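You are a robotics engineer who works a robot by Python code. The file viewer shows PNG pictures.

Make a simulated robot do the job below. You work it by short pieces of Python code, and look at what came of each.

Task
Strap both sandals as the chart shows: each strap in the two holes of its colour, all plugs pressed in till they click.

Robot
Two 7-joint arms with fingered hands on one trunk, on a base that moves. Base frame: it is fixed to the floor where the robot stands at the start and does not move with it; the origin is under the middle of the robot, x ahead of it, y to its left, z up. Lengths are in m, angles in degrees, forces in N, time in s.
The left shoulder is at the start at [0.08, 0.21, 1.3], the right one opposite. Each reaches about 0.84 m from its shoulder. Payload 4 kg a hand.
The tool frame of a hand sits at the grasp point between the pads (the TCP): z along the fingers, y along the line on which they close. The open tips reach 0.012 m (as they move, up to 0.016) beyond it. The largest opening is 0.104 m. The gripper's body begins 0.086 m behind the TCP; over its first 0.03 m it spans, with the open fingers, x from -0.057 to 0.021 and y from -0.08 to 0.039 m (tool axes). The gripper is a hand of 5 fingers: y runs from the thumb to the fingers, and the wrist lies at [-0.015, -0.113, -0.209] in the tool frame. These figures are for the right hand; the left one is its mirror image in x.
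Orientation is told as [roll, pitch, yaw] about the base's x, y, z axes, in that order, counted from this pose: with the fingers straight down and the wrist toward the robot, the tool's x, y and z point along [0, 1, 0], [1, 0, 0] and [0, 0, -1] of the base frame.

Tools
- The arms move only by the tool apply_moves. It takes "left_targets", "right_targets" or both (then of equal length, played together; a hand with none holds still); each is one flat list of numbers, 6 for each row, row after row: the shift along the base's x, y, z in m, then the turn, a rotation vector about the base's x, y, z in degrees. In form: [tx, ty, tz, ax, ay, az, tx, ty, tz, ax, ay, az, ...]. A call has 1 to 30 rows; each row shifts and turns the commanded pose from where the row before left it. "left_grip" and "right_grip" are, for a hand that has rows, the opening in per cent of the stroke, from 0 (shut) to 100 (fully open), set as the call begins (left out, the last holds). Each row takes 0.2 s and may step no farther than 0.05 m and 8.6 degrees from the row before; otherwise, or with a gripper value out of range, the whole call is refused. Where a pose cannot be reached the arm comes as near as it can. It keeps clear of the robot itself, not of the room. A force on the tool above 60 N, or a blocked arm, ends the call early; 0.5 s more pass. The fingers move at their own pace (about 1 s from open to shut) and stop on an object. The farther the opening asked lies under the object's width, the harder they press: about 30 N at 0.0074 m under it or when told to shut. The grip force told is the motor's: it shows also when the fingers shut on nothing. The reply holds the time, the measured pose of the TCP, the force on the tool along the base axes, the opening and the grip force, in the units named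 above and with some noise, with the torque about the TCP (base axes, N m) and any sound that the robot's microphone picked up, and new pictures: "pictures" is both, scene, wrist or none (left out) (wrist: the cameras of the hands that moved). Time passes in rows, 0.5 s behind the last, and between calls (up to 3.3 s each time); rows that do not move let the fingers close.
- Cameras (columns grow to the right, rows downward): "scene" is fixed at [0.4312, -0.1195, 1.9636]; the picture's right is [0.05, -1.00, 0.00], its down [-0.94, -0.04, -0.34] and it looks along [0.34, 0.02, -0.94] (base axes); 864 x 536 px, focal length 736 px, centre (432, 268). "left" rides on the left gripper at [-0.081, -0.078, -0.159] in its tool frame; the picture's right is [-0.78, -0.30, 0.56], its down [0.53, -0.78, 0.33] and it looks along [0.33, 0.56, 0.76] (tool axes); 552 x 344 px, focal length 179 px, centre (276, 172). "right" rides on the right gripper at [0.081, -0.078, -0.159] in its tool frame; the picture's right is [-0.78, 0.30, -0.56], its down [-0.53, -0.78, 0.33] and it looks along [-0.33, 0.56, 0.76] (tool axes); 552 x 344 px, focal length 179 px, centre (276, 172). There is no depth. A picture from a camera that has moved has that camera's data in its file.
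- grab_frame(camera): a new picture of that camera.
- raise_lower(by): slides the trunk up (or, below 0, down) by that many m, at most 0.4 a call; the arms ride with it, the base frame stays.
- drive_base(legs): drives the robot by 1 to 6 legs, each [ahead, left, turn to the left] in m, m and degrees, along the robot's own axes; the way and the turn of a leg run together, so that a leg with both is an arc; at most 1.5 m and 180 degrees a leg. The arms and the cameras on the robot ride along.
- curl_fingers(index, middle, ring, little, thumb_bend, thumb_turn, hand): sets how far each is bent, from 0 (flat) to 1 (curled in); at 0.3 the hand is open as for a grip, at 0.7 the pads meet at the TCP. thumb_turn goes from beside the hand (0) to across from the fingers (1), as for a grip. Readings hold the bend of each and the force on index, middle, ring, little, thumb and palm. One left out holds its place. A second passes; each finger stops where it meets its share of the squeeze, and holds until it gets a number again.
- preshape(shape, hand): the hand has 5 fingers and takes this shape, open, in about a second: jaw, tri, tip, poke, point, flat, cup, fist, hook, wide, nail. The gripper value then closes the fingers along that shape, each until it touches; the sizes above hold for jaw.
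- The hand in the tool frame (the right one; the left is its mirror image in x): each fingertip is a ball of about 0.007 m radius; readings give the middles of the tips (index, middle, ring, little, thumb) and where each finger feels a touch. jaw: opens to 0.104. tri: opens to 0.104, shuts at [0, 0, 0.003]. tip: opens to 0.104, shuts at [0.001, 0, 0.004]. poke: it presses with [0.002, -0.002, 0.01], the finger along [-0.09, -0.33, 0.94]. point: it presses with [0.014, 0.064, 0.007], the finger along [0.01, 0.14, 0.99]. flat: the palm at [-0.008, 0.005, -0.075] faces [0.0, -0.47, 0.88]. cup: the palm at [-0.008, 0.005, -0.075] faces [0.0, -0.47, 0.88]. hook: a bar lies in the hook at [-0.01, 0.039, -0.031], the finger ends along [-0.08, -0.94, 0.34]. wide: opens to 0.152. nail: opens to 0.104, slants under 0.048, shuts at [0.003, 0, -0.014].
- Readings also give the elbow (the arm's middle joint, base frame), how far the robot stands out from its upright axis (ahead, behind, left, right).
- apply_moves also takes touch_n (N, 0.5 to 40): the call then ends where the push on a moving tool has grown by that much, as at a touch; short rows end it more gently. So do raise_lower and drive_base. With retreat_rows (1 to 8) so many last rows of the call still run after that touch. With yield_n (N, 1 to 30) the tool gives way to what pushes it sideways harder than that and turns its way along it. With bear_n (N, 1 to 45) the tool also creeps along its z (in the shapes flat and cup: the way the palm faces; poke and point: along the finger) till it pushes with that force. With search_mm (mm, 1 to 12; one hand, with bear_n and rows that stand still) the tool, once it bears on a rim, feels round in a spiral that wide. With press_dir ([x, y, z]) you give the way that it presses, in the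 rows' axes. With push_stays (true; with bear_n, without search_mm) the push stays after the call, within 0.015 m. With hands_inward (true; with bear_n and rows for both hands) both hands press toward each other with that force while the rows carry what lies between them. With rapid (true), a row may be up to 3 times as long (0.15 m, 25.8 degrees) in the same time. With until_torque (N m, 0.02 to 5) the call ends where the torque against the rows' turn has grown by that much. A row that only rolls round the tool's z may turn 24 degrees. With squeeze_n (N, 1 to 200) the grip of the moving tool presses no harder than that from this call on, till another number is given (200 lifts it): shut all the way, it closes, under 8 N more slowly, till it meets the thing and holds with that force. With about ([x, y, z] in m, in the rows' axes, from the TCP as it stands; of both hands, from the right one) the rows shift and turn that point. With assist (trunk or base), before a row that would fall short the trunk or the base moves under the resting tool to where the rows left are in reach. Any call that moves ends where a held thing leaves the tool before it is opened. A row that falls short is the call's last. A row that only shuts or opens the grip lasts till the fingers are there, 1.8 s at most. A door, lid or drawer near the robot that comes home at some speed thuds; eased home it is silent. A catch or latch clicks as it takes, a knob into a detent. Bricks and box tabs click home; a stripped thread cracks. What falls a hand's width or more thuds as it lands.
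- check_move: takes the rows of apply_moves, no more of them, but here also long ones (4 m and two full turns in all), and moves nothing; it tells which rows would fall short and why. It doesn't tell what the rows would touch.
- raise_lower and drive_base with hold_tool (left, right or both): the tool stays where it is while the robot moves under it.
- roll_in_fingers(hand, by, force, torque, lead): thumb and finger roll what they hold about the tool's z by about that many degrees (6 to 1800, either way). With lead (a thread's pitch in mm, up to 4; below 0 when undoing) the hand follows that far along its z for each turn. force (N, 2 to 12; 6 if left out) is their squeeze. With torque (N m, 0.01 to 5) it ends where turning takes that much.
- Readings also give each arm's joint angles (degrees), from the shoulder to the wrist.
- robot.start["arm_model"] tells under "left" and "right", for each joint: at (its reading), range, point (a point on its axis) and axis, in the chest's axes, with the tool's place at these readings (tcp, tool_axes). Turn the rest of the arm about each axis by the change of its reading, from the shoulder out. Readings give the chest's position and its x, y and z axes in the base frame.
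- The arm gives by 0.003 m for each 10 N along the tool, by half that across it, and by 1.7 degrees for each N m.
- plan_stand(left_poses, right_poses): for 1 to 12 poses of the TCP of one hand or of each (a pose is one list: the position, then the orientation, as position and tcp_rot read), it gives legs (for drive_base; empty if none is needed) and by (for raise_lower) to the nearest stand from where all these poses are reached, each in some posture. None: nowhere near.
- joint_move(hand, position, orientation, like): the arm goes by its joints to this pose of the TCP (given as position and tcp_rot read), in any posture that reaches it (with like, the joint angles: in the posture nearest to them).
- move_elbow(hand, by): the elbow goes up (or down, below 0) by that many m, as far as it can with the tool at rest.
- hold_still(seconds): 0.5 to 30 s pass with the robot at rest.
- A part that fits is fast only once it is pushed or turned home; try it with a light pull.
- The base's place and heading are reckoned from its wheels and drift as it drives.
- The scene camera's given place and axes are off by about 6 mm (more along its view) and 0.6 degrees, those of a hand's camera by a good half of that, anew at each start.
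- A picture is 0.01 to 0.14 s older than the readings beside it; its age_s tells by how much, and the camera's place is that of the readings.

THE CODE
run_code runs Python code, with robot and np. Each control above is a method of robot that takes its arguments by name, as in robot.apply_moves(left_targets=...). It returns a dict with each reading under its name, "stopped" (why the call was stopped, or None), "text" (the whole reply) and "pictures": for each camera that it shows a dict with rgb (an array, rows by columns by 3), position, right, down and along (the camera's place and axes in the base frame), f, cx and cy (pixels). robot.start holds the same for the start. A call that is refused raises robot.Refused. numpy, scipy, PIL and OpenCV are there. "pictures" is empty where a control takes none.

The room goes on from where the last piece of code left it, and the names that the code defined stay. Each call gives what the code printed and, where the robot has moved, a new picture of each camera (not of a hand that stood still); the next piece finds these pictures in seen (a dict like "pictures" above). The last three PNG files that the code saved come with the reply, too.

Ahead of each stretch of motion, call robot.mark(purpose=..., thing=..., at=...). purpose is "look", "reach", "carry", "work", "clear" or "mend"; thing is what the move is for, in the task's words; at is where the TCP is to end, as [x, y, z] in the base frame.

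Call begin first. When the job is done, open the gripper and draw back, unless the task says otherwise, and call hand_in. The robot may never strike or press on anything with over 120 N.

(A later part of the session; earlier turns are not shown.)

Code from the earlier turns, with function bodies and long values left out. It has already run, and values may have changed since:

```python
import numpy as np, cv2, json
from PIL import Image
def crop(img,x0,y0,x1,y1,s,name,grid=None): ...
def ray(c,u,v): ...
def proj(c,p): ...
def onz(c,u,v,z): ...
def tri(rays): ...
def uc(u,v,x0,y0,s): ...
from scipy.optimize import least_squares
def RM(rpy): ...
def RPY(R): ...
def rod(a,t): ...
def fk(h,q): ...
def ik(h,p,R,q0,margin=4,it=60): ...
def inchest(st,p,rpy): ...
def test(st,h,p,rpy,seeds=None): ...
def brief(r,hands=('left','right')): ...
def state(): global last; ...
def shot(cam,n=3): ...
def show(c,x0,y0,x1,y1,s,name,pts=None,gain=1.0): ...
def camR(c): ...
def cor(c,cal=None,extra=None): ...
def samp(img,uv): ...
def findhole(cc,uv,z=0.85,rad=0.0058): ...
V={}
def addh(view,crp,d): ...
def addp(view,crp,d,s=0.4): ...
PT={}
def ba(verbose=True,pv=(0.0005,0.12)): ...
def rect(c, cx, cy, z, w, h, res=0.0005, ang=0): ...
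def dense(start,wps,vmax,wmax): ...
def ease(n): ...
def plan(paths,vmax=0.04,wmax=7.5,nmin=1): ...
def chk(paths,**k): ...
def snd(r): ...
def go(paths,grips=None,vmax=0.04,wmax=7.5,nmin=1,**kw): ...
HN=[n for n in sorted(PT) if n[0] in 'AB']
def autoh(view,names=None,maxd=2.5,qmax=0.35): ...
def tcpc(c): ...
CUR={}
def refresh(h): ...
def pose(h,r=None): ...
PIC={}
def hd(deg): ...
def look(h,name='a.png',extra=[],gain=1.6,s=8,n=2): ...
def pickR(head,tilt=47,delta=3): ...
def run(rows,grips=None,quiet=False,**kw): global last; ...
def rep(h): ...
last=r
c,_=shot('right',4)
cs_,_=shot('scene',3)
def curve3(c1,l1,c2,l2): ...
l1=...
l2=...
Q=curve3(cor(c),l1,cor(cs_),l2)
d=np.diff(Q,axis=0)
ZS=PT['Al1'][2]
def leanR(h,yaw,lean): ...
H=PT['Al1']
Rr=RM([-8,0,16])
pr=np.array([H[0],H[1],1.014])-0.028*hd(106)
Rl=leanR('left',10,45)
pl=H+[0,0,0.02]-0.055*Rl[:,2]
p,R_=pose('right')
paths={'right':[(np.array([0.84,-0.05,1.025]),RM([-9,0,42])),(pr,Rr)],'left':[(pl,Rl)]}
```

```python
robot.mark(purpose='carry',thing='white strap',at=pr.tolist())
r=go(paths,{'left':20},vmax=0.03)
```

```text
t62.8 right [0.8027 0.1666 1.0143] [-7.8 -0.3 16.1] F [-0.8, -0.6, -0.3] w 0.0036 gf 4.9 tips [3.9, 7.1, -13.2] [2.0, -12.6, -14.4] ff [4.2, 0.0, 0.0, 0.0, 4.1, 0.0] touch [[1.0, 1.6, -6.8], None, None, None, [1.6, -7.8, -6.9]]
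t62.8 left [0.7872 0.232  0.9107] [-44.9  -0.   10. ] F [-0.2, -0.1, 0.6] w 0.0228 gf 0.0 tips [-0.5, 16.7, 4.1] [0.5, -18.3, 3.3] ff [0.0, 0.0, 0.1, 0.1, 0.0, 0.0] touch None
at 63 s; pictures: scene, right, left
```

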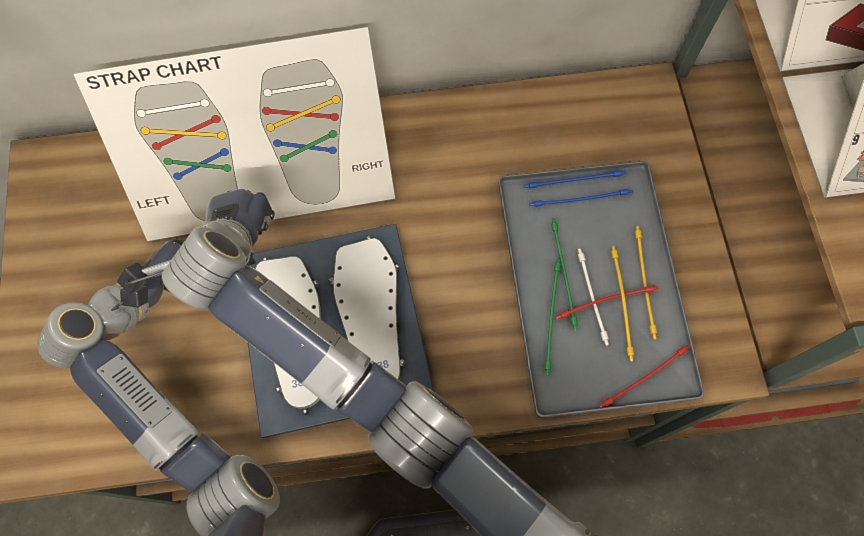

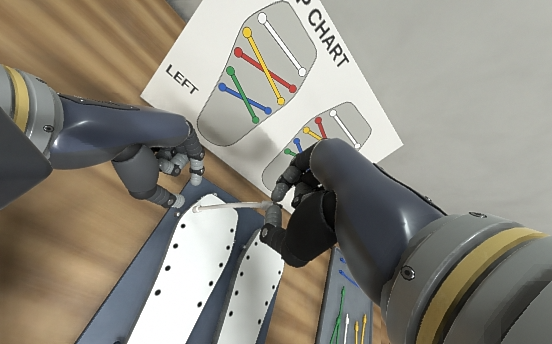

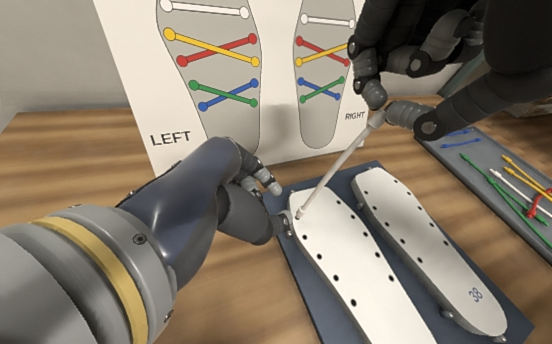

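```python
cl,_=shot('left',4);cr,_=shot('right',4);V['left9']=cl;V['right9']=cr
autoh('left9',[n for n in HN if n!='Al1'],maxd=4);autoh('right9',[n for n in HN if n!='Al1'],maxd=4)
ZS,ZT_=ba(verbose=True);print(PT['Al1'],PT['Ar1'])
a1=show(cl,270,180,335,240,10,None,proj(cor(cl),PT['Al1']));a2=show(cr,170,180,235,240,10,None,proj(cor(cr),PT['Al1']))
Image.fromarray(np.hstack([a1,a2])).save('a.png')
show(cl,335,0,520,160,6,'b.png',gain=1.5)
show(cr,95,105,225,235,7,'c.png',gain=1.4)
```

```text
left9 [('Al2', [-0.6, 1.3]), ('Al3', [-0.6, 1.3]), ('Al4', [-0.6, 1.4]), ('Al5', [-0.6, 1.6]), ('Ar1', [-0.5, 0.9]), ('Ar2', [-0.5, 1.0]), ('Ar3', [-0.5, 1.0]), ('Ar4', [-0.5, 1.1]), ('Ar5', [-0.4, 1.3]), ('Bl1', [-0.5, 0.8]), ('Bl2', [-0.5, 0.9]), ('Bl3', [-0.5, 0.9]), ('Bl4', [-0.5, 1.0]), ('Bl5', [-0.5, 1.0]), ('Br1', [-0.4, 0.7]), ('Br2', [-0.4, 0.7]), ('Br3', [-0.4, 0.7]), ('Br4', [-0.4, 0.9]), ('Br5', [-0.3, 1.0])]
right9 [('Al2', [-1.0, 1.4]), ('Al3', [-1.1, 1.5]), ('Al4', [-1.2, 1.7]), ('Al5', [-1.3, 1.9]), ('Ar1', [-0.8, 1.2]), ('Ar2', [-0.8, 1.3]), ('Ar3', [-0.9, 1.4]), ('Ar4', [-1.0, 1.5]), ('Ar5', [-1.1, 1.7]), ('Bl1', [-0.7, 1.1]), ('Bl2', [-0.8, 1.3]), ('Bl3', [-0.8, 1.3]), ('Bl4', [-0.9, 1.4]), ('Bl5', [-1.0, 1.5]), ('Br2', [-0.7, 1.2]), ('Br3', [-0.8, 1.1]), ('Br4', [-0.9, 1.3]), ('Br5', [-0.9, 1.4])]
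scene0 29 rms 0.2 worst g1f 1.04 
scene1 10 rms 0.02 worst Al2 0.04 
left0 28 rms 0.28 worst r1n 1.4 [0.1, 0.2, 0.1, -0.05, 0.04, 0.06]
right0 21 rms 0.28 worst g1n 1.12 [0.1, -0.1, 0.0, 0.02, -0.01, -0.01]
left1 22 rms 0.14 worst g1f 0.56 [-0.4, 0.1, 0.2, -0.02, -0.11, -0.03]
right1 14 rms 0.33 worst r1n 0.81 [-0.1, 0.3, -0.1, -0.08, 0.08, 0.08]
scene2 20 rms 0.03 worst Br2 0.08 
left2 13 rms 0.03 worst Al1 0.06 [0.2, 0.1, -0.6, -0.03, 0.09, -0.04]
right2 8 rms 0.17 worst r1n 0.3 [-0.0, -0.0, -0.2, -0.01, -0.05, 0.03]
right8 17 rms 0.04 worst Al2 0.1 [-0.1, 0.0, 0.3, 0.02, -0.05, -0.04]
left9 19 rms 0.02 worst Al2 0.04 [0.0, -0.3, 0.2, 0.07, -0.01, 0.02]
right9 18 rms 0.02 worst Br4 0.06 [0.1, -0.3, 0.0, 0.04, 0.06, -0.03]
scene [-1.9 -5.5  5.6] [-0.2  -0.71 -0.42] sd [2.9 3.3 2.2] [0.16 0.14 0.08]
left [-0.2  0.2 -2.8] [-0.24  0.11  0.13] sd [0.6 0.7 1.1] [0.09 0.09 0.09]
right [ 0.9 -0.8  4. ] [-0.04  0.2   0.17] sd [0.8 0.6 1.1] [0.08 0.09 0.09]
odo [-0.0012  0.0002  0.0025] zs 0.851 zt 0.8286 sd [0.0008 0.001 ] pt sd [0.0008 0.0008 0.001 ]
[0.7957 0.1931 0.851 ] [0.8161 0.1208 0.851 ]
at 63 s; pictures: a.png, b.png, c.png
```

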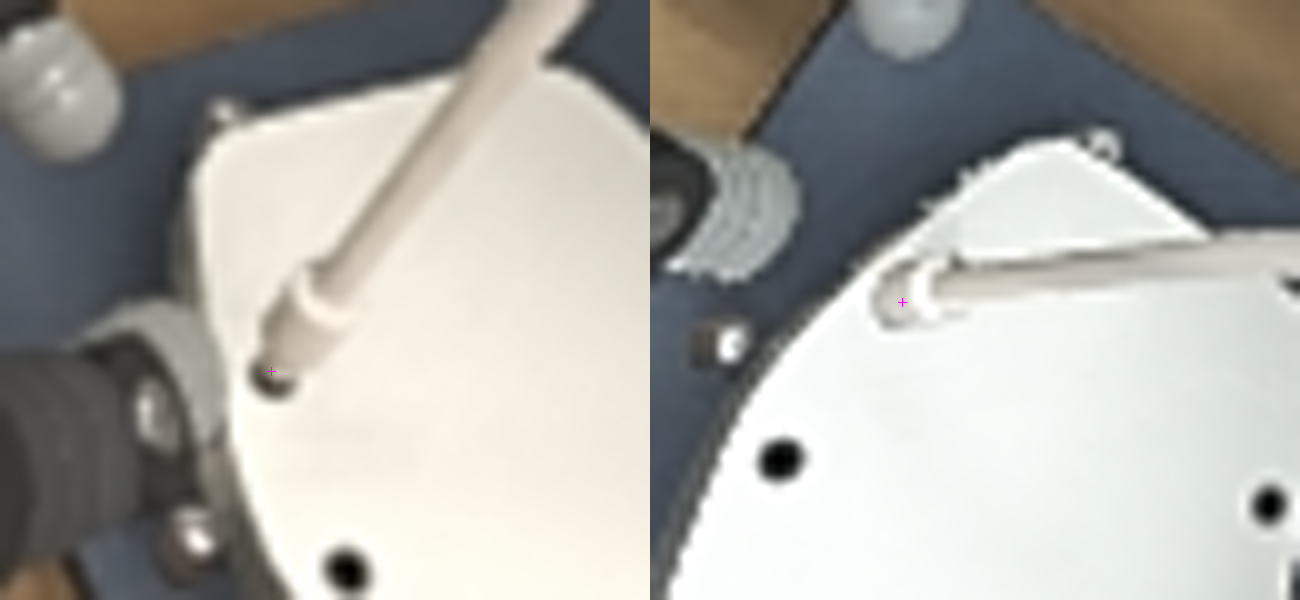

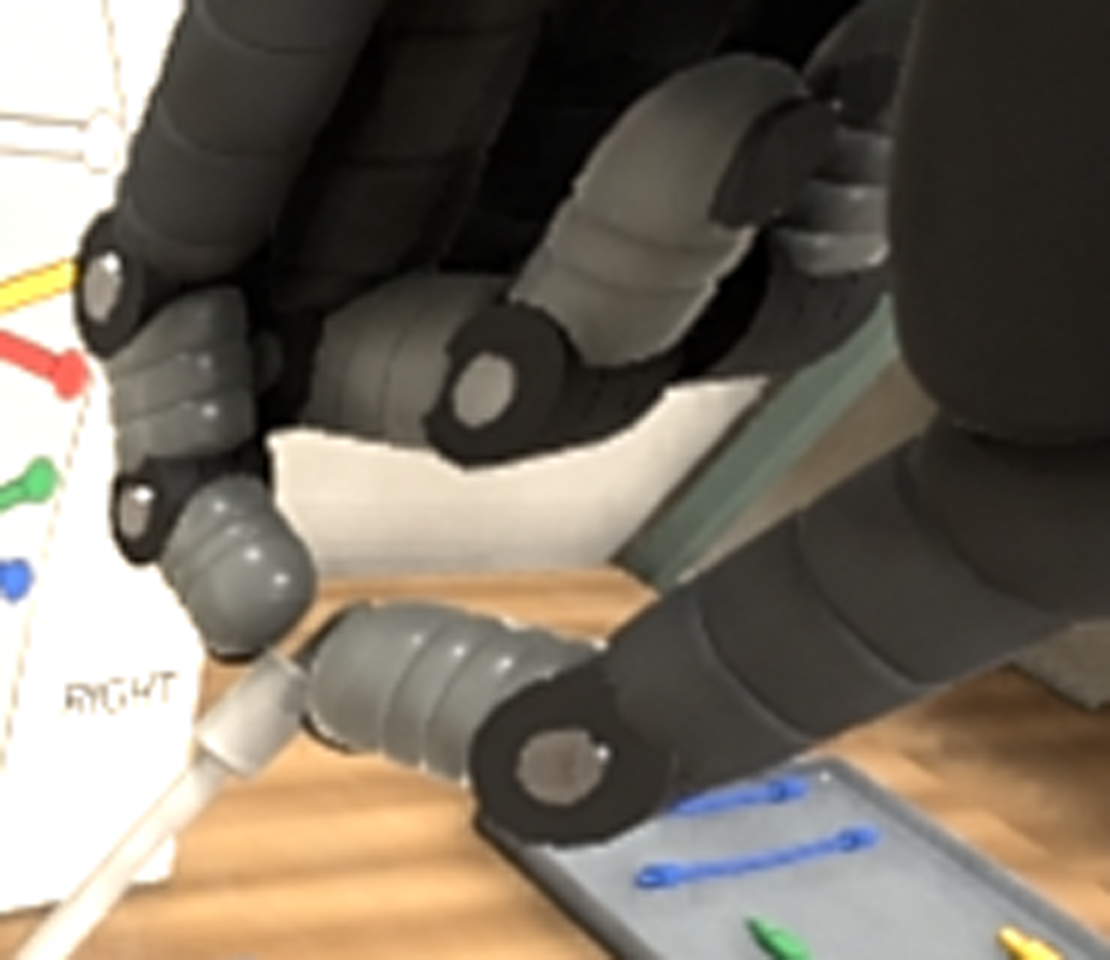

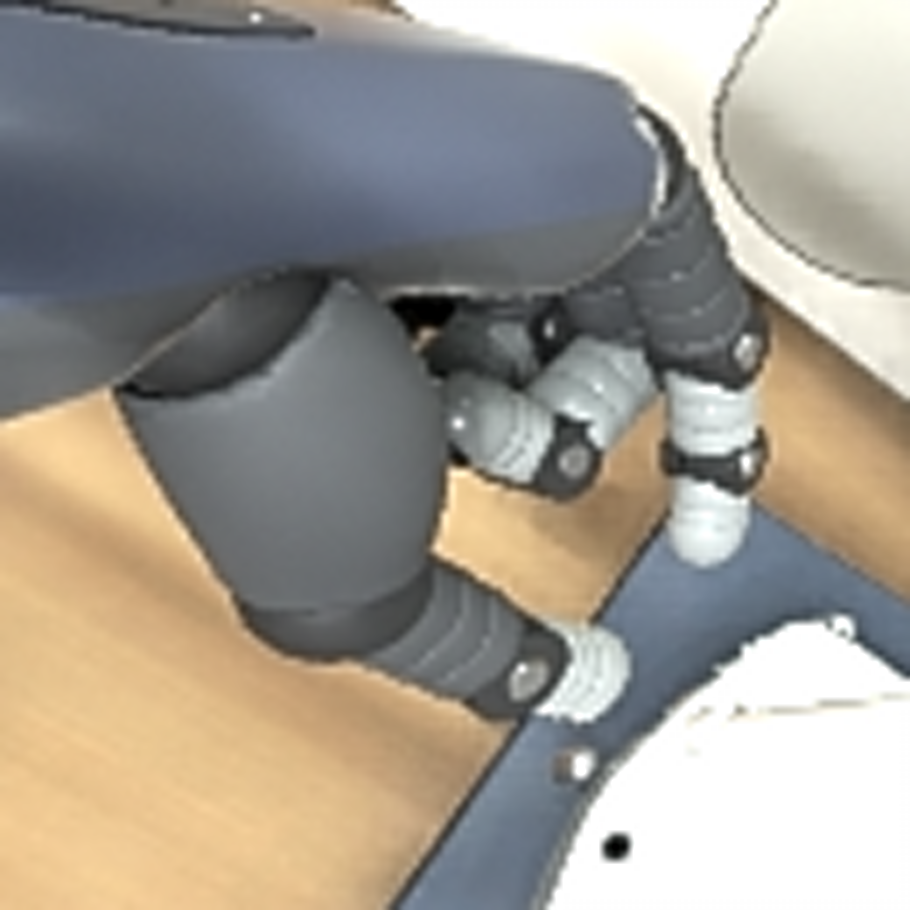

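```python
ZS=0.851;ZT=0.8286
Lc,Rc_=cor(cl),cor(cr)
print(Lc['position'],Rc_['position'])
top=tri([ray(Lc,*uc(323,291,270,180,10)),ray(Rc_,*uc(287,292,170,180,10))]);print('B top',top)
bot=tri([ray(Lc,*uc(291,337,270,180,10)),ray(Rc_,*uc(252,296,170,180,10))]);print('B bottom',bot)
for z in(0.862,0.866,0.870):print(z,onz(Lc,*uc(275,368,270,180,10),z),onz(Lc,*uc(323,291,270,180,10),z+0.023),onz(Rc_,*uc(287,292,170,180,10),z+0.023))
show(cr,250,185,300,225,12,'a.png',gain=1.1)
def plugpts(cen,ax):
    ax=ax/np.linalg.norm(ax);u=np.cross(ax,[1,0.01,0.02]);u/=np.linalg.norm(u);v=np.cross(ax,u);t=np.linspace(0,2*np.pi,25)
    ring=lambda s,r:cen+s*ax+r*(np.outer(np.cos(t),u)+np.outer(np.sin(t),v))
    return [ring(-.007,.005),ring(.007,.005),ring(.0135,.0028),ring(.017,.0016),ring(-.007,.0029)]
def drawplug(im,cc,x0,y0,s,cen,ax,col=(255,0,255)):
    for rg in plugpts(cen,ax):
        q=((proj(cc,rg)-[x0,y0])*s-.5);cv2.polylines(im,[np.round(q*16).astype(np.int32)],False,col,1,cv2.LINE_AA,4)
    return im
```

```text
[0.6989 0.273  1.0825] [0.7024 0.2415 1.1583]
B top (array([0.7893, 0.1969, 0.8883]), [0.0007, 0.0007])
B bottom (array([0.7891, 0.1979, 0.8761]), [0.0005, 0.0005])
0.862 [0.7915 0.1963 0.862 ] [0.7915 0.1959 0.885 ] [0.7897 0.1959 0.885 ]
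0.866 [0.7898 0.1977 0.866 ] [0.7896 0.1975 0.889 ] [0.7884 0.1966 0.889 ]
0.87 [0.7881 0.1991 0.87  ] [0.7877 0.1991 0.893 ] [0.7872 0.1973 0.893 ]
at 63 s; pictures: a.png
```

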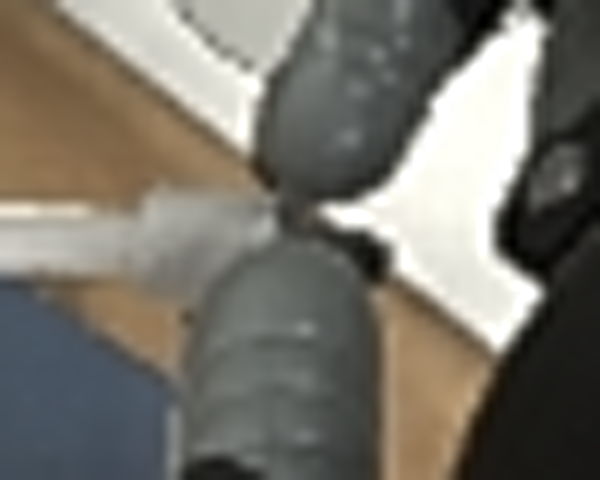

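```python
robot.mark(purpose='carry',thing='white strap',at=(pose('right')[0]+[0.0057,-0.0046,-0.02]).tolist())
p,Rr=pose('right')
r=go({'right':[(p+[0.0057,-0.0046,-0.010],Rr)]},vmax=0.004)
def two(P,w=26,s=11,name='a.png',plug=None,gain=1.0,n=3,cams=('left','right'),marks=True):
    ims=[];out=[]
    for h in cams:
        c,_=shot(h,n);cc=cor(c);out.append(cc);PIC[h]=c
        if h!='scene':CUR[h]=tcpc(c)
        u=proj(cc,np.atleast_2d(P)[0]);x0,y0=max(0,int(u[0])-w),max(0,int(u[1])-w);cc['crop']=(x0,y0,s)
        im=np.zeros((2*w*s,2*w*s,3),np.uint8);q=show(c,x0,y0,x0+2*w,y0+2*w,s,None,proj(cc,P) if marks else None,gain=gain);im[:q.shape[0],:q.shape[1]]=q
        if plug is not None: drawplug(im,cc,x0,y0,s,*plug)
        ims.append(im)
    Image.fromarray(np.hstack(ims)).save(name);return out
H=PT['Al1']
CC=two(np.array([H,H+[0,0,0.004],H+[0,0,0.028]]))
```

```text
t64.7 right [0.8084 0.1628 1.005 ] [-7.9 -0.3 16.1] F [0.1, -0.4, 0.4] w 0.0036 gf 4.8 tips [3.9, 7.1, -13.2] [2.0, -12.6, -14.4] ff [4.2, 0.1, 0.1, 0.0, 4.1, 0.0] touch [[1.3, 2.0, -6.8], None, None, None, [0.7, -8.0, -6.7]]
at 65 s; pictures: scene, right, a.png
```

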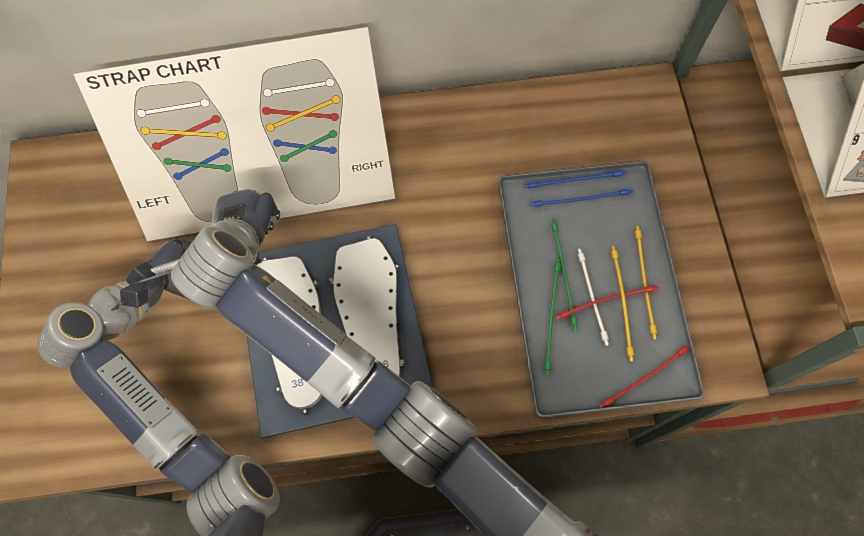

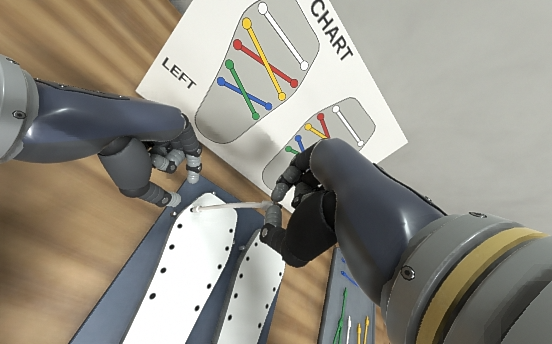

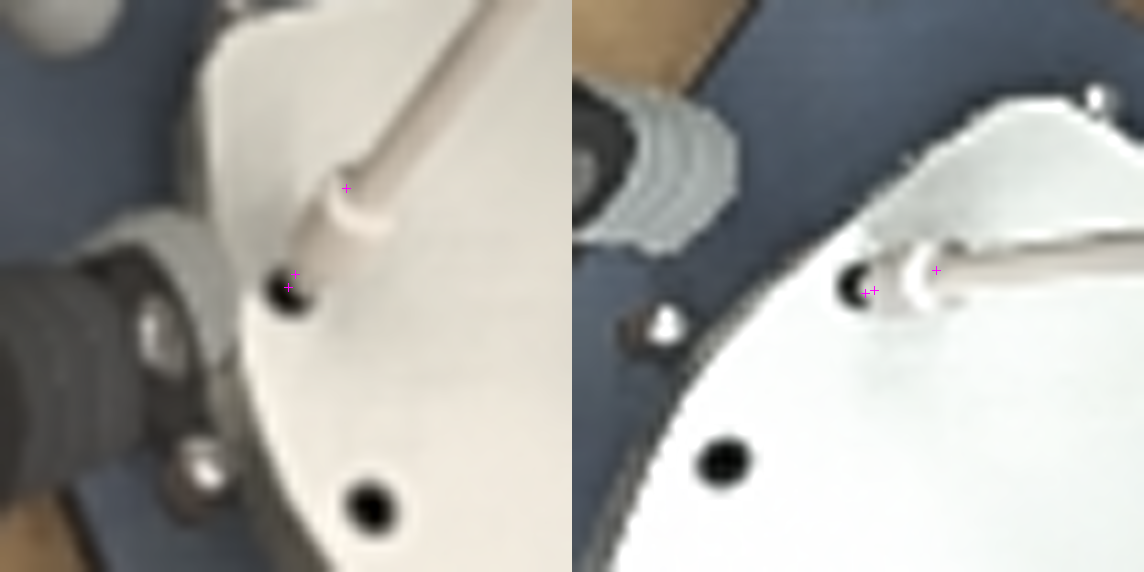

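```python
USED=set()
def align(c,skip=(),verbose=False):
    cc=cor(c);H_,W_=cc['rgb'].shape[:2];P=[];U=[]
    for n in HN:
        if n in USED or n in skip or (PT[n]-cc['position'])@cc['along']<0.03:continue
        u0=proj(cc,PT[n])
        if not(8<u0[0]<W_-8 and 6<u0[1]<H_-6) or -ray(cc,*u0)[1][2]<0.3:continue
        u,mx,dia,q=findhole(cc,u0,ZS)
        if u is None or mx<60 or q>.3 or not .0048<dia<.0068 or np.linalg.norm(u-u0)>3:continue
        P.append(PT[n]);U.append(u)
    if len(P)<2:return cc
    P=np.array(P);U=np.array(U);sg=np.r_[[.0007]*3,[np.radians(.15)]*3]
    s=least_squares(lambda x:np.r_[((proj(cor(c,None,x*sg),P)-U)/.12).ravel(),x],np.zeros(6),loss='soft_l1')
    d=cor(c,None,s.x*sg)
    if verbose:print(c['cam'],len(P),'holes',s.x.round(1),'rms',np.sqrt(((proj(d,P)-U)**2).mean()).round(2))
    return d
La,Ra=align(PIC['left'],['Al1'],True),align(PIC['right'],['Al1'],True)
top=tri([ray(La,*uc(360,198,*CC[0]['crop'])),ray(Ra,*uc(941-572,272,*CC[1]['crop']))]);print(top,top[0]-H)
for z in(0.0028,0.0045):
    print(onz(La,*uc(312,281,*CC[0]['crop']),ZS+z)-H,onz(La,*uc(360,198,*CC[0]['crop']),ZS+z+.024)-H,onz(Ra,*uc(941-572,272,*CC[1]['crop']),ZS+z+.024)-H)
```

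```text
left 19 holes [ 0.1 -0.6  0.2  0.4 -0.1  0.2] rms 0.02
right 18 holes [ 0.   1.4  1.4 -0.1 -0.3 -0.9] rms 0.02
(array([0.7957, 0.1911, 0.8778]), [0.0001, 0.0001]) [ 0.     -0.002   0.0268]
[ 0.0002 -0.0026  0.0028] [-0.     -0.0021  0.0268] [ 0.0002 -0.0019  0.0268]
[-0.0005 -0.0019  0.0045] [-0.0008 -0.0014  0.0285] [-0.0004 -0.0017  0.0285]
at 65 s; pictures: none, as the robot has not moved
```

```python
p,Rr=pose('right')
r=run({'right':[[0,0.0021,-0.0003,0,0,0],[0]*6,[0,0,-0.002,0,0,0],[0,0,-0.0025,0,0,0],[0,0,-0.0025,0,0,0],[0,0,-0.0015,0,0,0]]})
CC=two(np.array([H,H+[0,0,0.018]]))
```

```text
t66.5 right [0.8098 0.1652 0.9965] [-7.9 -0.1 16.1] F [1.2, -0.2, -0.3] w 0.0036 gf 5.1 tips [3.9, 7.1, -13.2] [2.0, -12.6, -14.4] ff [4.1, 0.1, 0.0, 0.1, 4.2, 0.0] touch [[1.0, 1.9, -7.2], None, None, None, [0.9, -7.6, -7.6]]
at 67 s; pictures: scene, right, a.png
```

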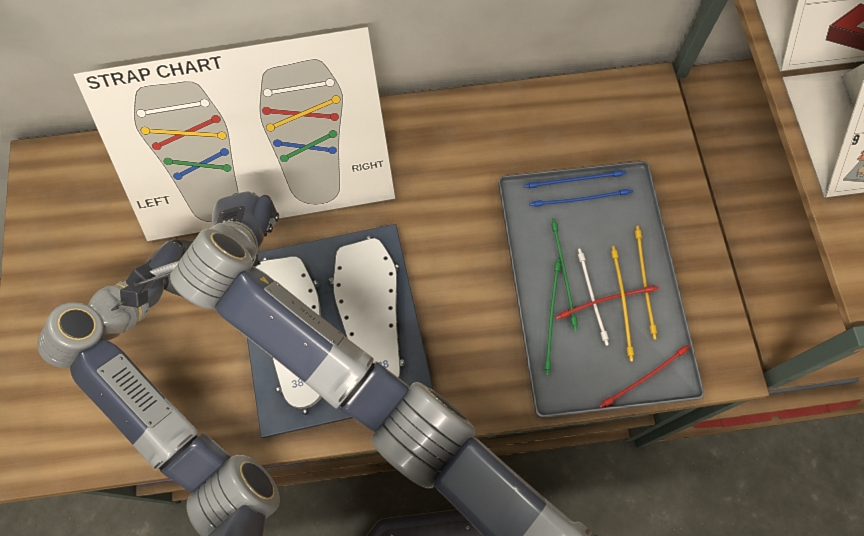

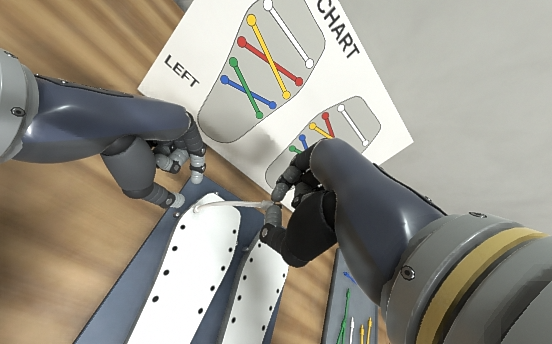

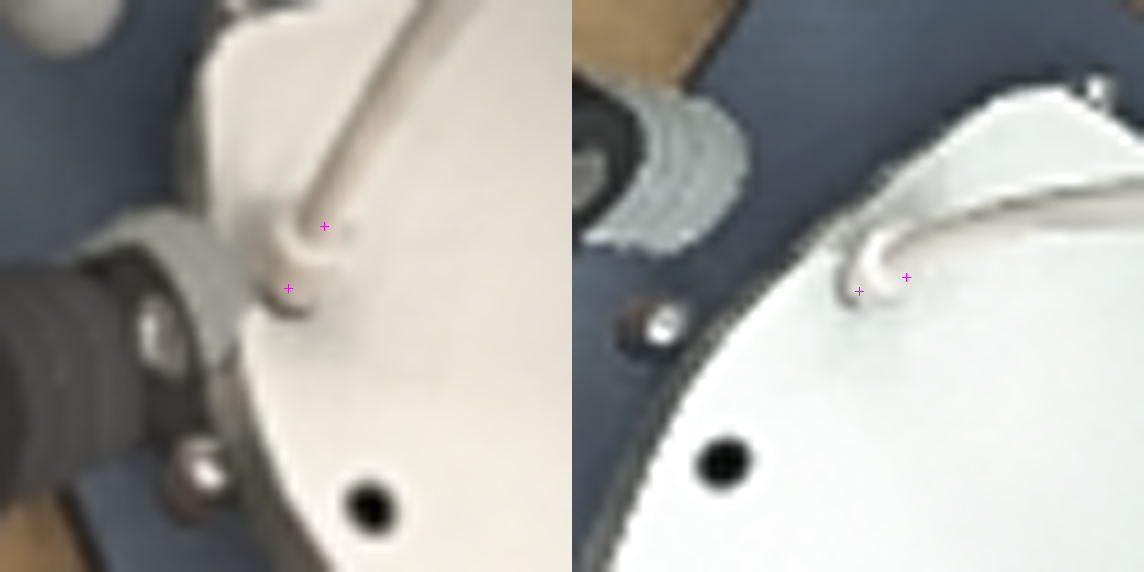

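```python
La,Ra=align(PIC['left'],['Al1'],True),align(PIC['right'],['Al1'],True)
top=tri([ray(La,*uc(311,234,*CC[0]['crop'])),ray(Ra,*uc(893-572,262,*CC[1]['crop']))]);print(top,top[0]-H)
for z in(0.018,0.02,0.022):
    print(onz(La,*uc(311,234,*CC[0]['crop']),ZS+z)-H,onz(Ra,*uc(893-572,262,*CC[1]['crop']),ZS+z)-H)
a1=show(PIC['left'],280,90,400,240,6,None);a2=show(PIC['right'],180,130,300,280,6,None)
Image.fromarray(np.hstack([a1,a2])).save('a.png')
```

```text
left 19 holes [ 0.1 -0.5  0.1  0.4 -0.1  0.2] rms 0.03
right 18 holes [-0.7  1.4  0.3 -0.3 -0.1 -0.6] rms 0.02
(array([0.7941, 0.1956, 0.8715]), [0.0002, 0.0002]) [-0.0016  0.0025  0.0205]
[-0.0002  0.0017  0.018 ] [-0.001  0.002  0.018]
[-0.0011  0.0024  0.02  ] [-0.0016  0.0023  0.02  ]
[-0.002   0.0032  0.022 ] [-0.0022  0.0026  0.022 ]
at 67 s; pictures: a.png
```

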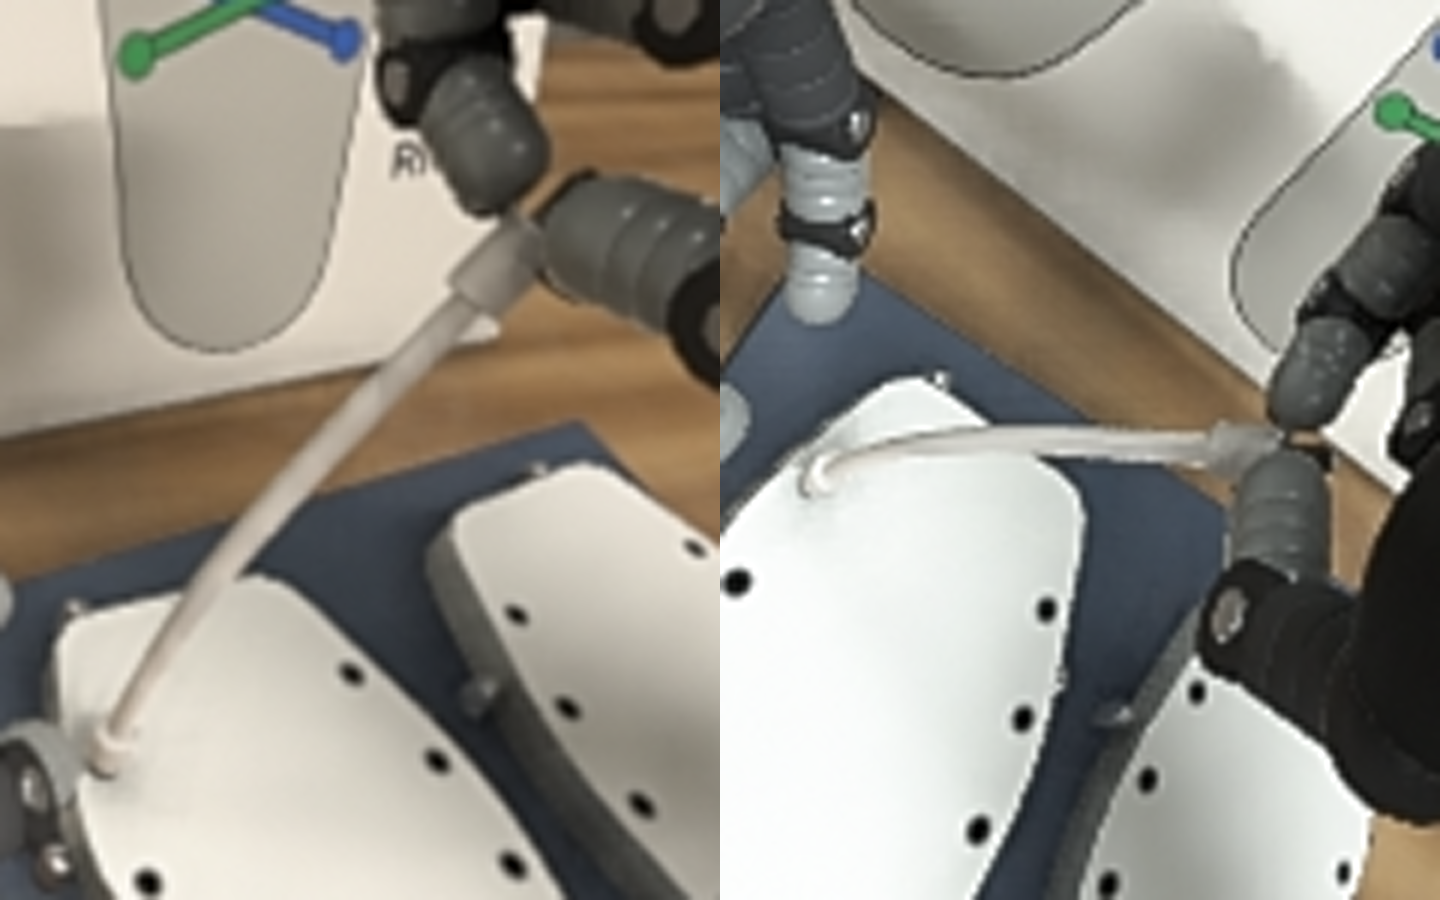

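```python
PP=np.array([0,-0.0007,0.001])
Rl=leanR('left',10,45)
G=H+[-0.0008,0.0018,0.017];pg=G-Rl@PP
robot.mark(purpose='reach',thing='white strap plug',at=pg.tolist())
r=go({'left':[(pg,Rl)]},vmax=0.012)
print(pg-pose('left')[0])
CC=two(np.array([H,G]))
```

```text
t68.2 left [0.7963 0.1944 0.8709] [-45.   -0.1   9.9] F [-0.4, 0.7, 0.8] w 0.0228 gf 0.1 tips [-0.5, 16.7, 4.1] [0.5, -18.3, 3.3] ff [0.0, 0.0, 0.1, 0.0, 0.0, 0.1] touch None
[-0.0009  0.0013 -0.0022]
at 68 s; pictures: scene, left, a.png
```

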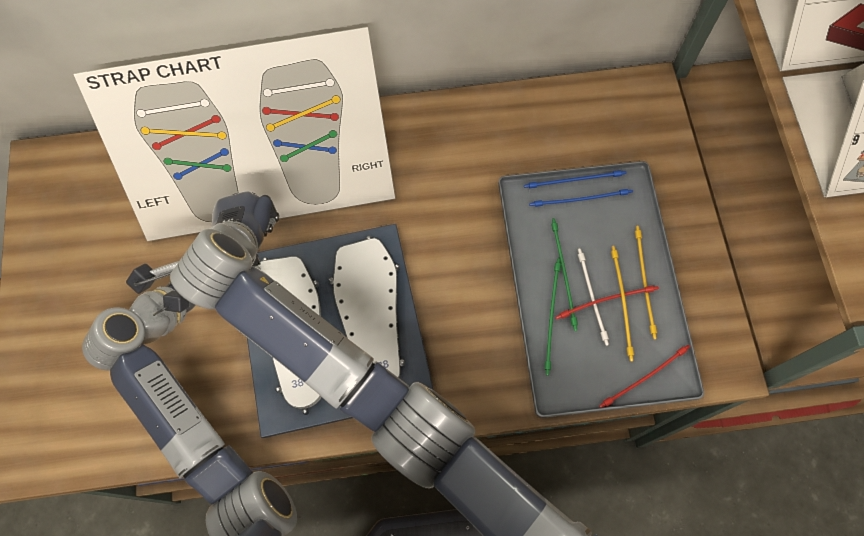

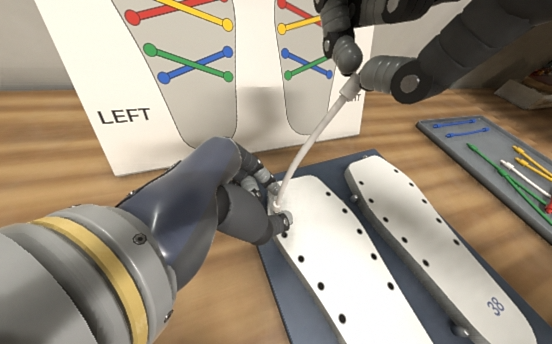

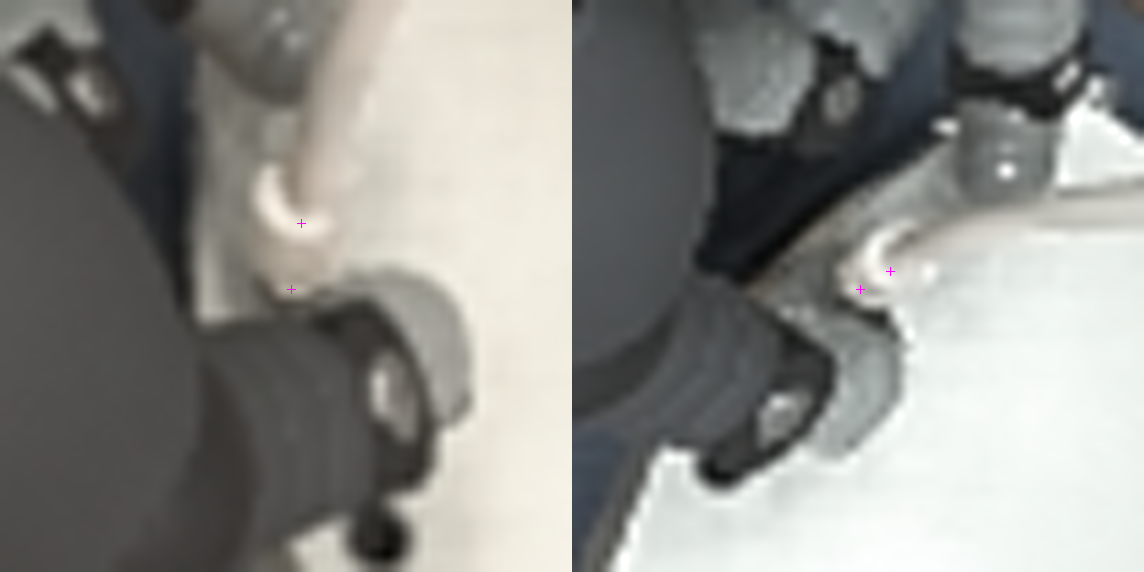

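```python
def truepose(c,skip=(),verbose=False):
    a=align(c,skip,verbose);c0=cor(c);p,Rr=tcpc(c)
    D=camR(a)@camR(c0).T
    return a['position']+D@(p-c0['position']),D@Rr
pt,Rt=truepose(PIC['left'],['Al1'],True);print(pose('left')[0],pt,pg)
d=pg-pt;print(d)
r=run({'left':[np.r_[d,0,0,0],[0]*6]})
print(pg-truepose(PIC['left'],['Al1'])[0])
r=run({'left':[[0]*6]*2},{'left':0},squeeze_n=6)
CC=two(np.array([H,G]))
```

```text
left 18 holes [ 0.2  1.8  1.3 -0.1 -0.7  0.2] rms 0.03
[0.7963 0.1944 0.8709] [0.7958 0.1945 0.8694] [0.7954 0.1957 0.8687]
[-0.0004  0.0012 -0.0007]
t68.6 left [0.7957 0.1962 0.8696] [-45.   -0.1  10. ] F [-0.7, 0.4, 0.4] w 0.0228 gf 0.0 tips [-0.5, 16.7, 4.1] [0.5, -18.3, 3.3] ff [0.0, 0.0, 0.0, 0.0, 0.1, 0.0] touch None
[-0.0002  0.0002  0.0002]
t70.1 left [0.7956 0.1962 0.8697] [-45.   -0.1  10.1] F [-0.35, 0.02, 0.09] w 0.0061 gf 4.9 tips [-1.6, 8.8, 3.8] [-2.0, -9.5, 1.8] ff [2.7, 0.0, 0.0, 0.0, 3.4, 0.0] touch [[0.2, 5.0, 1.6], None, None, None, [2.0, -5.4, 3.3]]
at 70 s; pictures: scene, left, a.png
```

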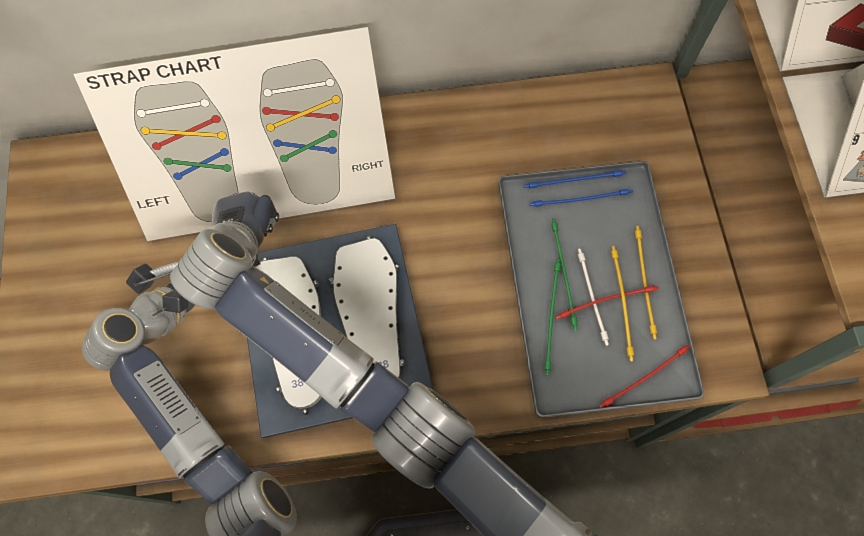

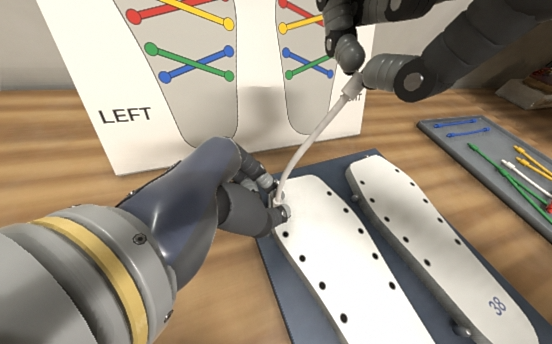

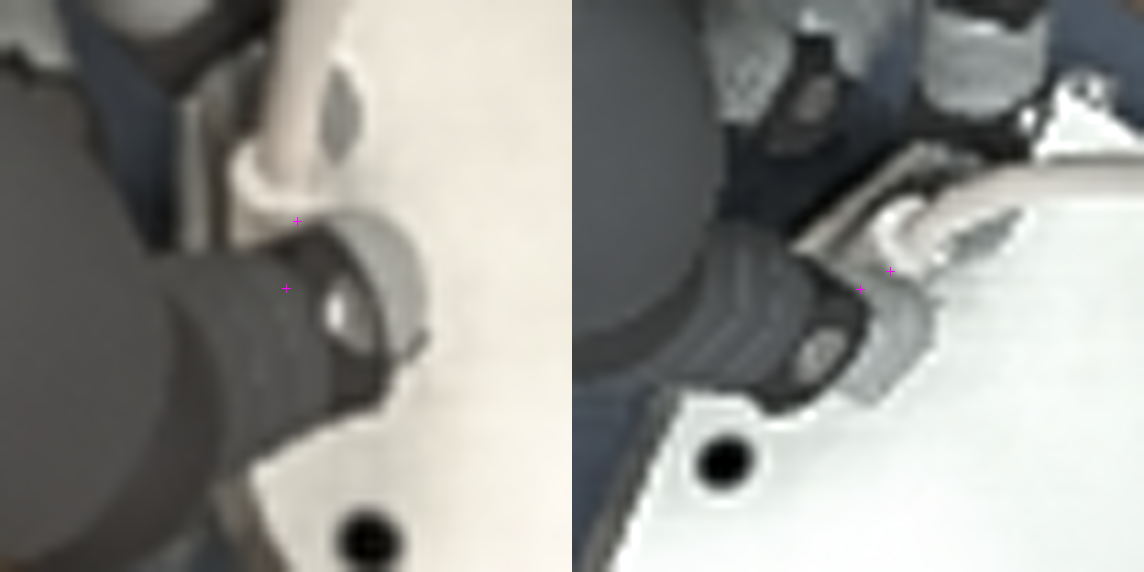

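```python
La,Ra=align(PIC['left'],['Al1'],True),align(PIC['right'],['Al1'],True)
top=tri([ray(La,*uc(285,178,*CC[0]['crop'])),ray(Ra,*uc(915-572,232,*CC[1]['crop']))]);print(top,top[0]-H)
pt,Rt=truepose(PIC['left'],['Al1'])
for t in last['left_touch']:
    if t is not None: print(pt+Rt@np.array(t)-H)
r=robot.hold_still(seconds=0.5);last=r;rep('left');rep('right')
```

```text
left 19 holes [ 0.8  0.7  1.5 -0.4 -0.4  0.6] rms 0.03
right 18 holes [-0.8  1.3  0.3 -0.2 -0.1 -0.7] rms 0.02
(array([0.7998, 0.1952, 0.8668]), [0.0003, 0.0003]) [0.0042 0.0021 0.0157]
[0.0051 0.0025 0.0163]
[-0.0052  0.0007  0.0138]
t70.6 left [0.7956 0.1962 0.8697] [-45.   -0.1  10.1] F [-0.45, 0.26, 0.44] w 0.0053 gf 4.9 tips [-1.6, 8.8, 3.8] [-0.3, -9.8, 3.1] ff [3.9, 0.1, 0.1, 0.0, 4.4, 0.0] touch [[-0.1, 4.2, 2.5], None, None, None, [1.2, -5.0, 1.5]]
t70.6 right [0.8096 0.1652 0.9966] [-7.9 -0.1 16.1] F [-0.53, 0.04, 0.2] w 0.0036 gf 4.9 tips [3.9, 7.1, -13.2] [2.0, -12.6, -14.4] ff [4.2, 0.1, 0.0, 0.0, 4.2, 0.0] touch [[1.1, 2.7, -6.5], None, None, None, [1.6, -8.2, -7.8]]
at 71 s; pictures: scene
```

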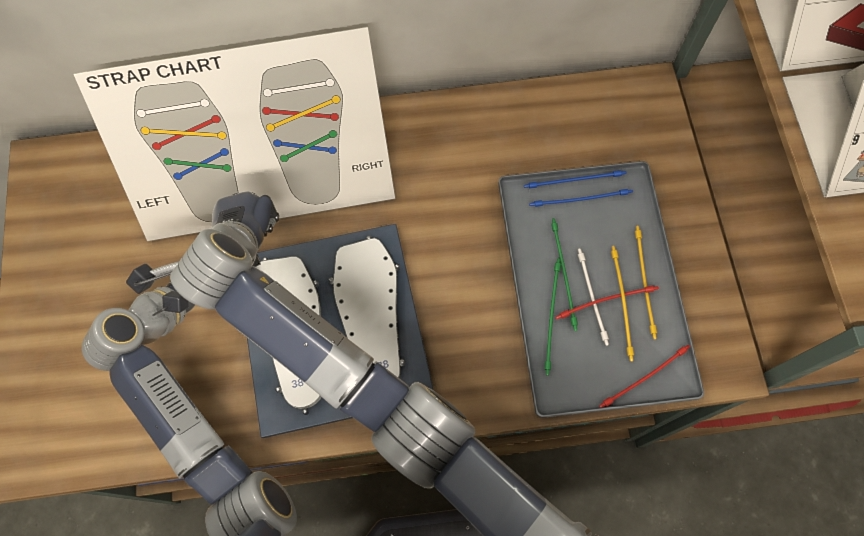

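```python
robot.mark(purpose='work',thing='white strap plug',at=(pg+[0,-0.001,-0.007]).tolist())
r=run({'left':[[0,-0.0005,-0.001,0,0,0]]*2+[[0,0,-0.001,0,0,0]]*5},squeeze_n=10,touch_n=10)
CC=two(np.array([H,H+[0,0,0.014]]))
```

```text
t72.0 left [0.7977 0.1961 0.8665] [-45.   -0.2  10.1] F [-0.4, 0.6, -0.7] w 0.0001 gf 0.1 tips [-0.6, 6.3, 5.1] [-0.5, -6.6, 3.3] ff [0.1, 0.0, 0.0, 0.0, 0.1, 0.1] touch None
   >> stopped in row 5 (left hand): the held thing left the tool; the commanded pose is now the measured one {}
at 74 s; pictures: scene, right, left, a.png
```

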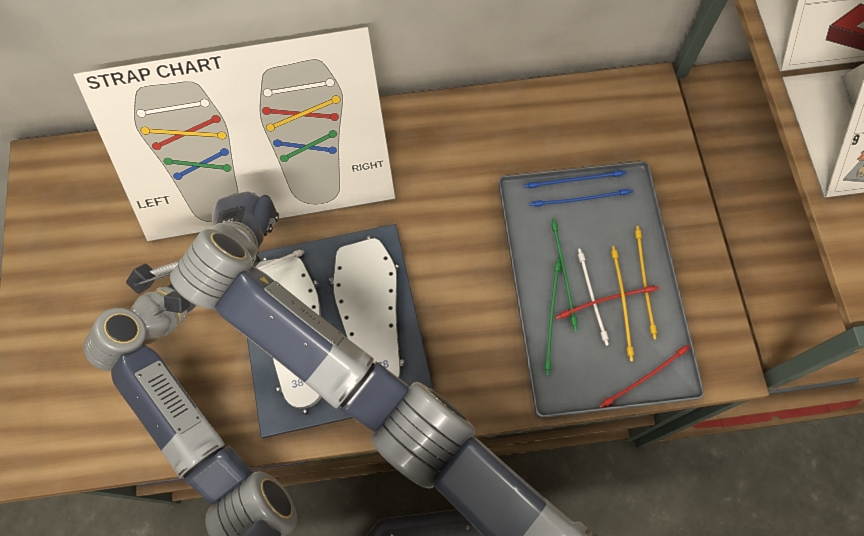

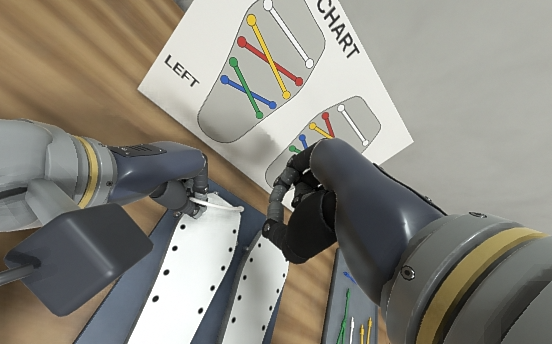

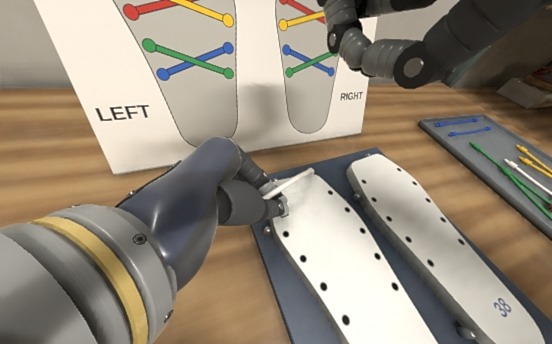

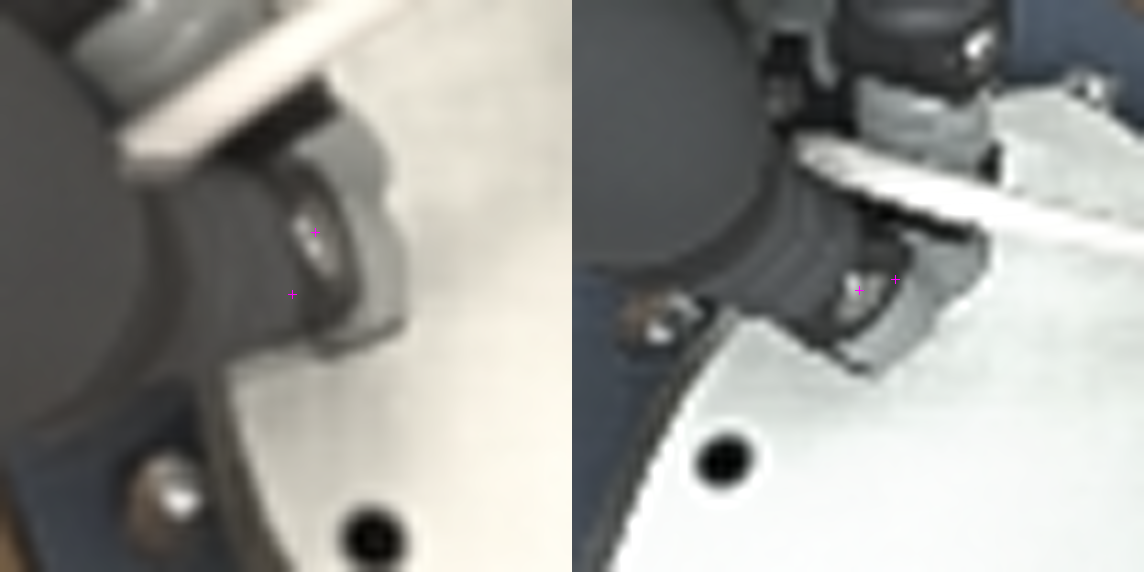

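```python
cs_,_=shot('scene',3)
a1=show(PIC['left'],200,140,340,250,7,'a.png',gain=1.3);a2=show(PIC['right'],130,140,270,250,7,'b.png',gain=1.1);show(cs_,230,220,340,310,8,'c.png')
print(last['text'])
```

```text
t: 72.0
left_position: [0.7978, 0.1945, 0.8666]
left_tcp_rot: [-44.9, 0.0, 10.0]
left_contact_force: [-0.4, 0.6, -0.7]
left_ft_torque: [0.0, -0.04, 0.01]
left_gripper_width: 0.0001
left_gripper_force: 0.1
left_shape: tip
left_bend: [0.68, 0.93, 0.95, 0.96, 0.7, 1.0]
left_finger forces: [0.1, 0.0, 0.0, 0.0, 0.1, 0.1]
left_fingertips: [[-0.0006, 0.0063, 0.0051], [0.009, -0.004, -0.048], [0.0254, -0.0066, -0.0545], [0.036, -0.0097, -0.0625], [-0.0005, -0.0066, 0.0033]]
left_joint angles: [6.4, 36.7, 27.0, 68.0, 37.3, -84.1, -13.6]
left_elbow: [0.4391, 0.1299, 0.9308]
right_position: [0.8083, 0.1645, 0.9963]
right_tcp_rot: [-8.0, -0.1, 15.9]
right_contact_force: [-0.5, -0.4, 0.3]
right_ft_torque: [0.02, 0.0, 0.05]
right_gripper_width: 0.0001
right_gripper_force: 5.5
right_shape: nail
right_bend: [0.77, 1.0, 1.0, 1.0, 1.0, 1.0]
right_finger forces: [0.0, 0.0, 0.1, 0.1, 0.0, 0.0]
right_fingertips: [[0.0046, 0.0023, -0.014], [-0.0078, -0.0029, -0.0563], [-0.026, -0.0045, -0.0643], [-0.0363, -0.0061, -0.0684], [0.0023, -0.0091, -0.0155]]
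right_joint angles: [-41.3, 79.7, -12.0, 26.4, -16.9, -80.8, 36.7]
right_elbow: [0.5413, -0.0957, 1.1068]
left joints allow a turn about the tool's z of: [60.0, -130.0]
trunk travel left (down, up): [-0.555, 0.285]
robot x, y, heading: [0.2372, -0.1258, 10.0]
stands out: [0.659, 0.27, 0.439, 0.299]
chest position: [0.2437, -0.1248, 1.1806]
chest axes: [[0.9848, 0.1738, -0.0032], [-0.1738, 0.9848, -0.0014], [0.0029, 0.0019, 1.0]]
stopped in row 5 (left hand): the held thing left the tool; the commanded pose is now the measured one
at 74 s; pictures: a.png, b.png, c.png
```

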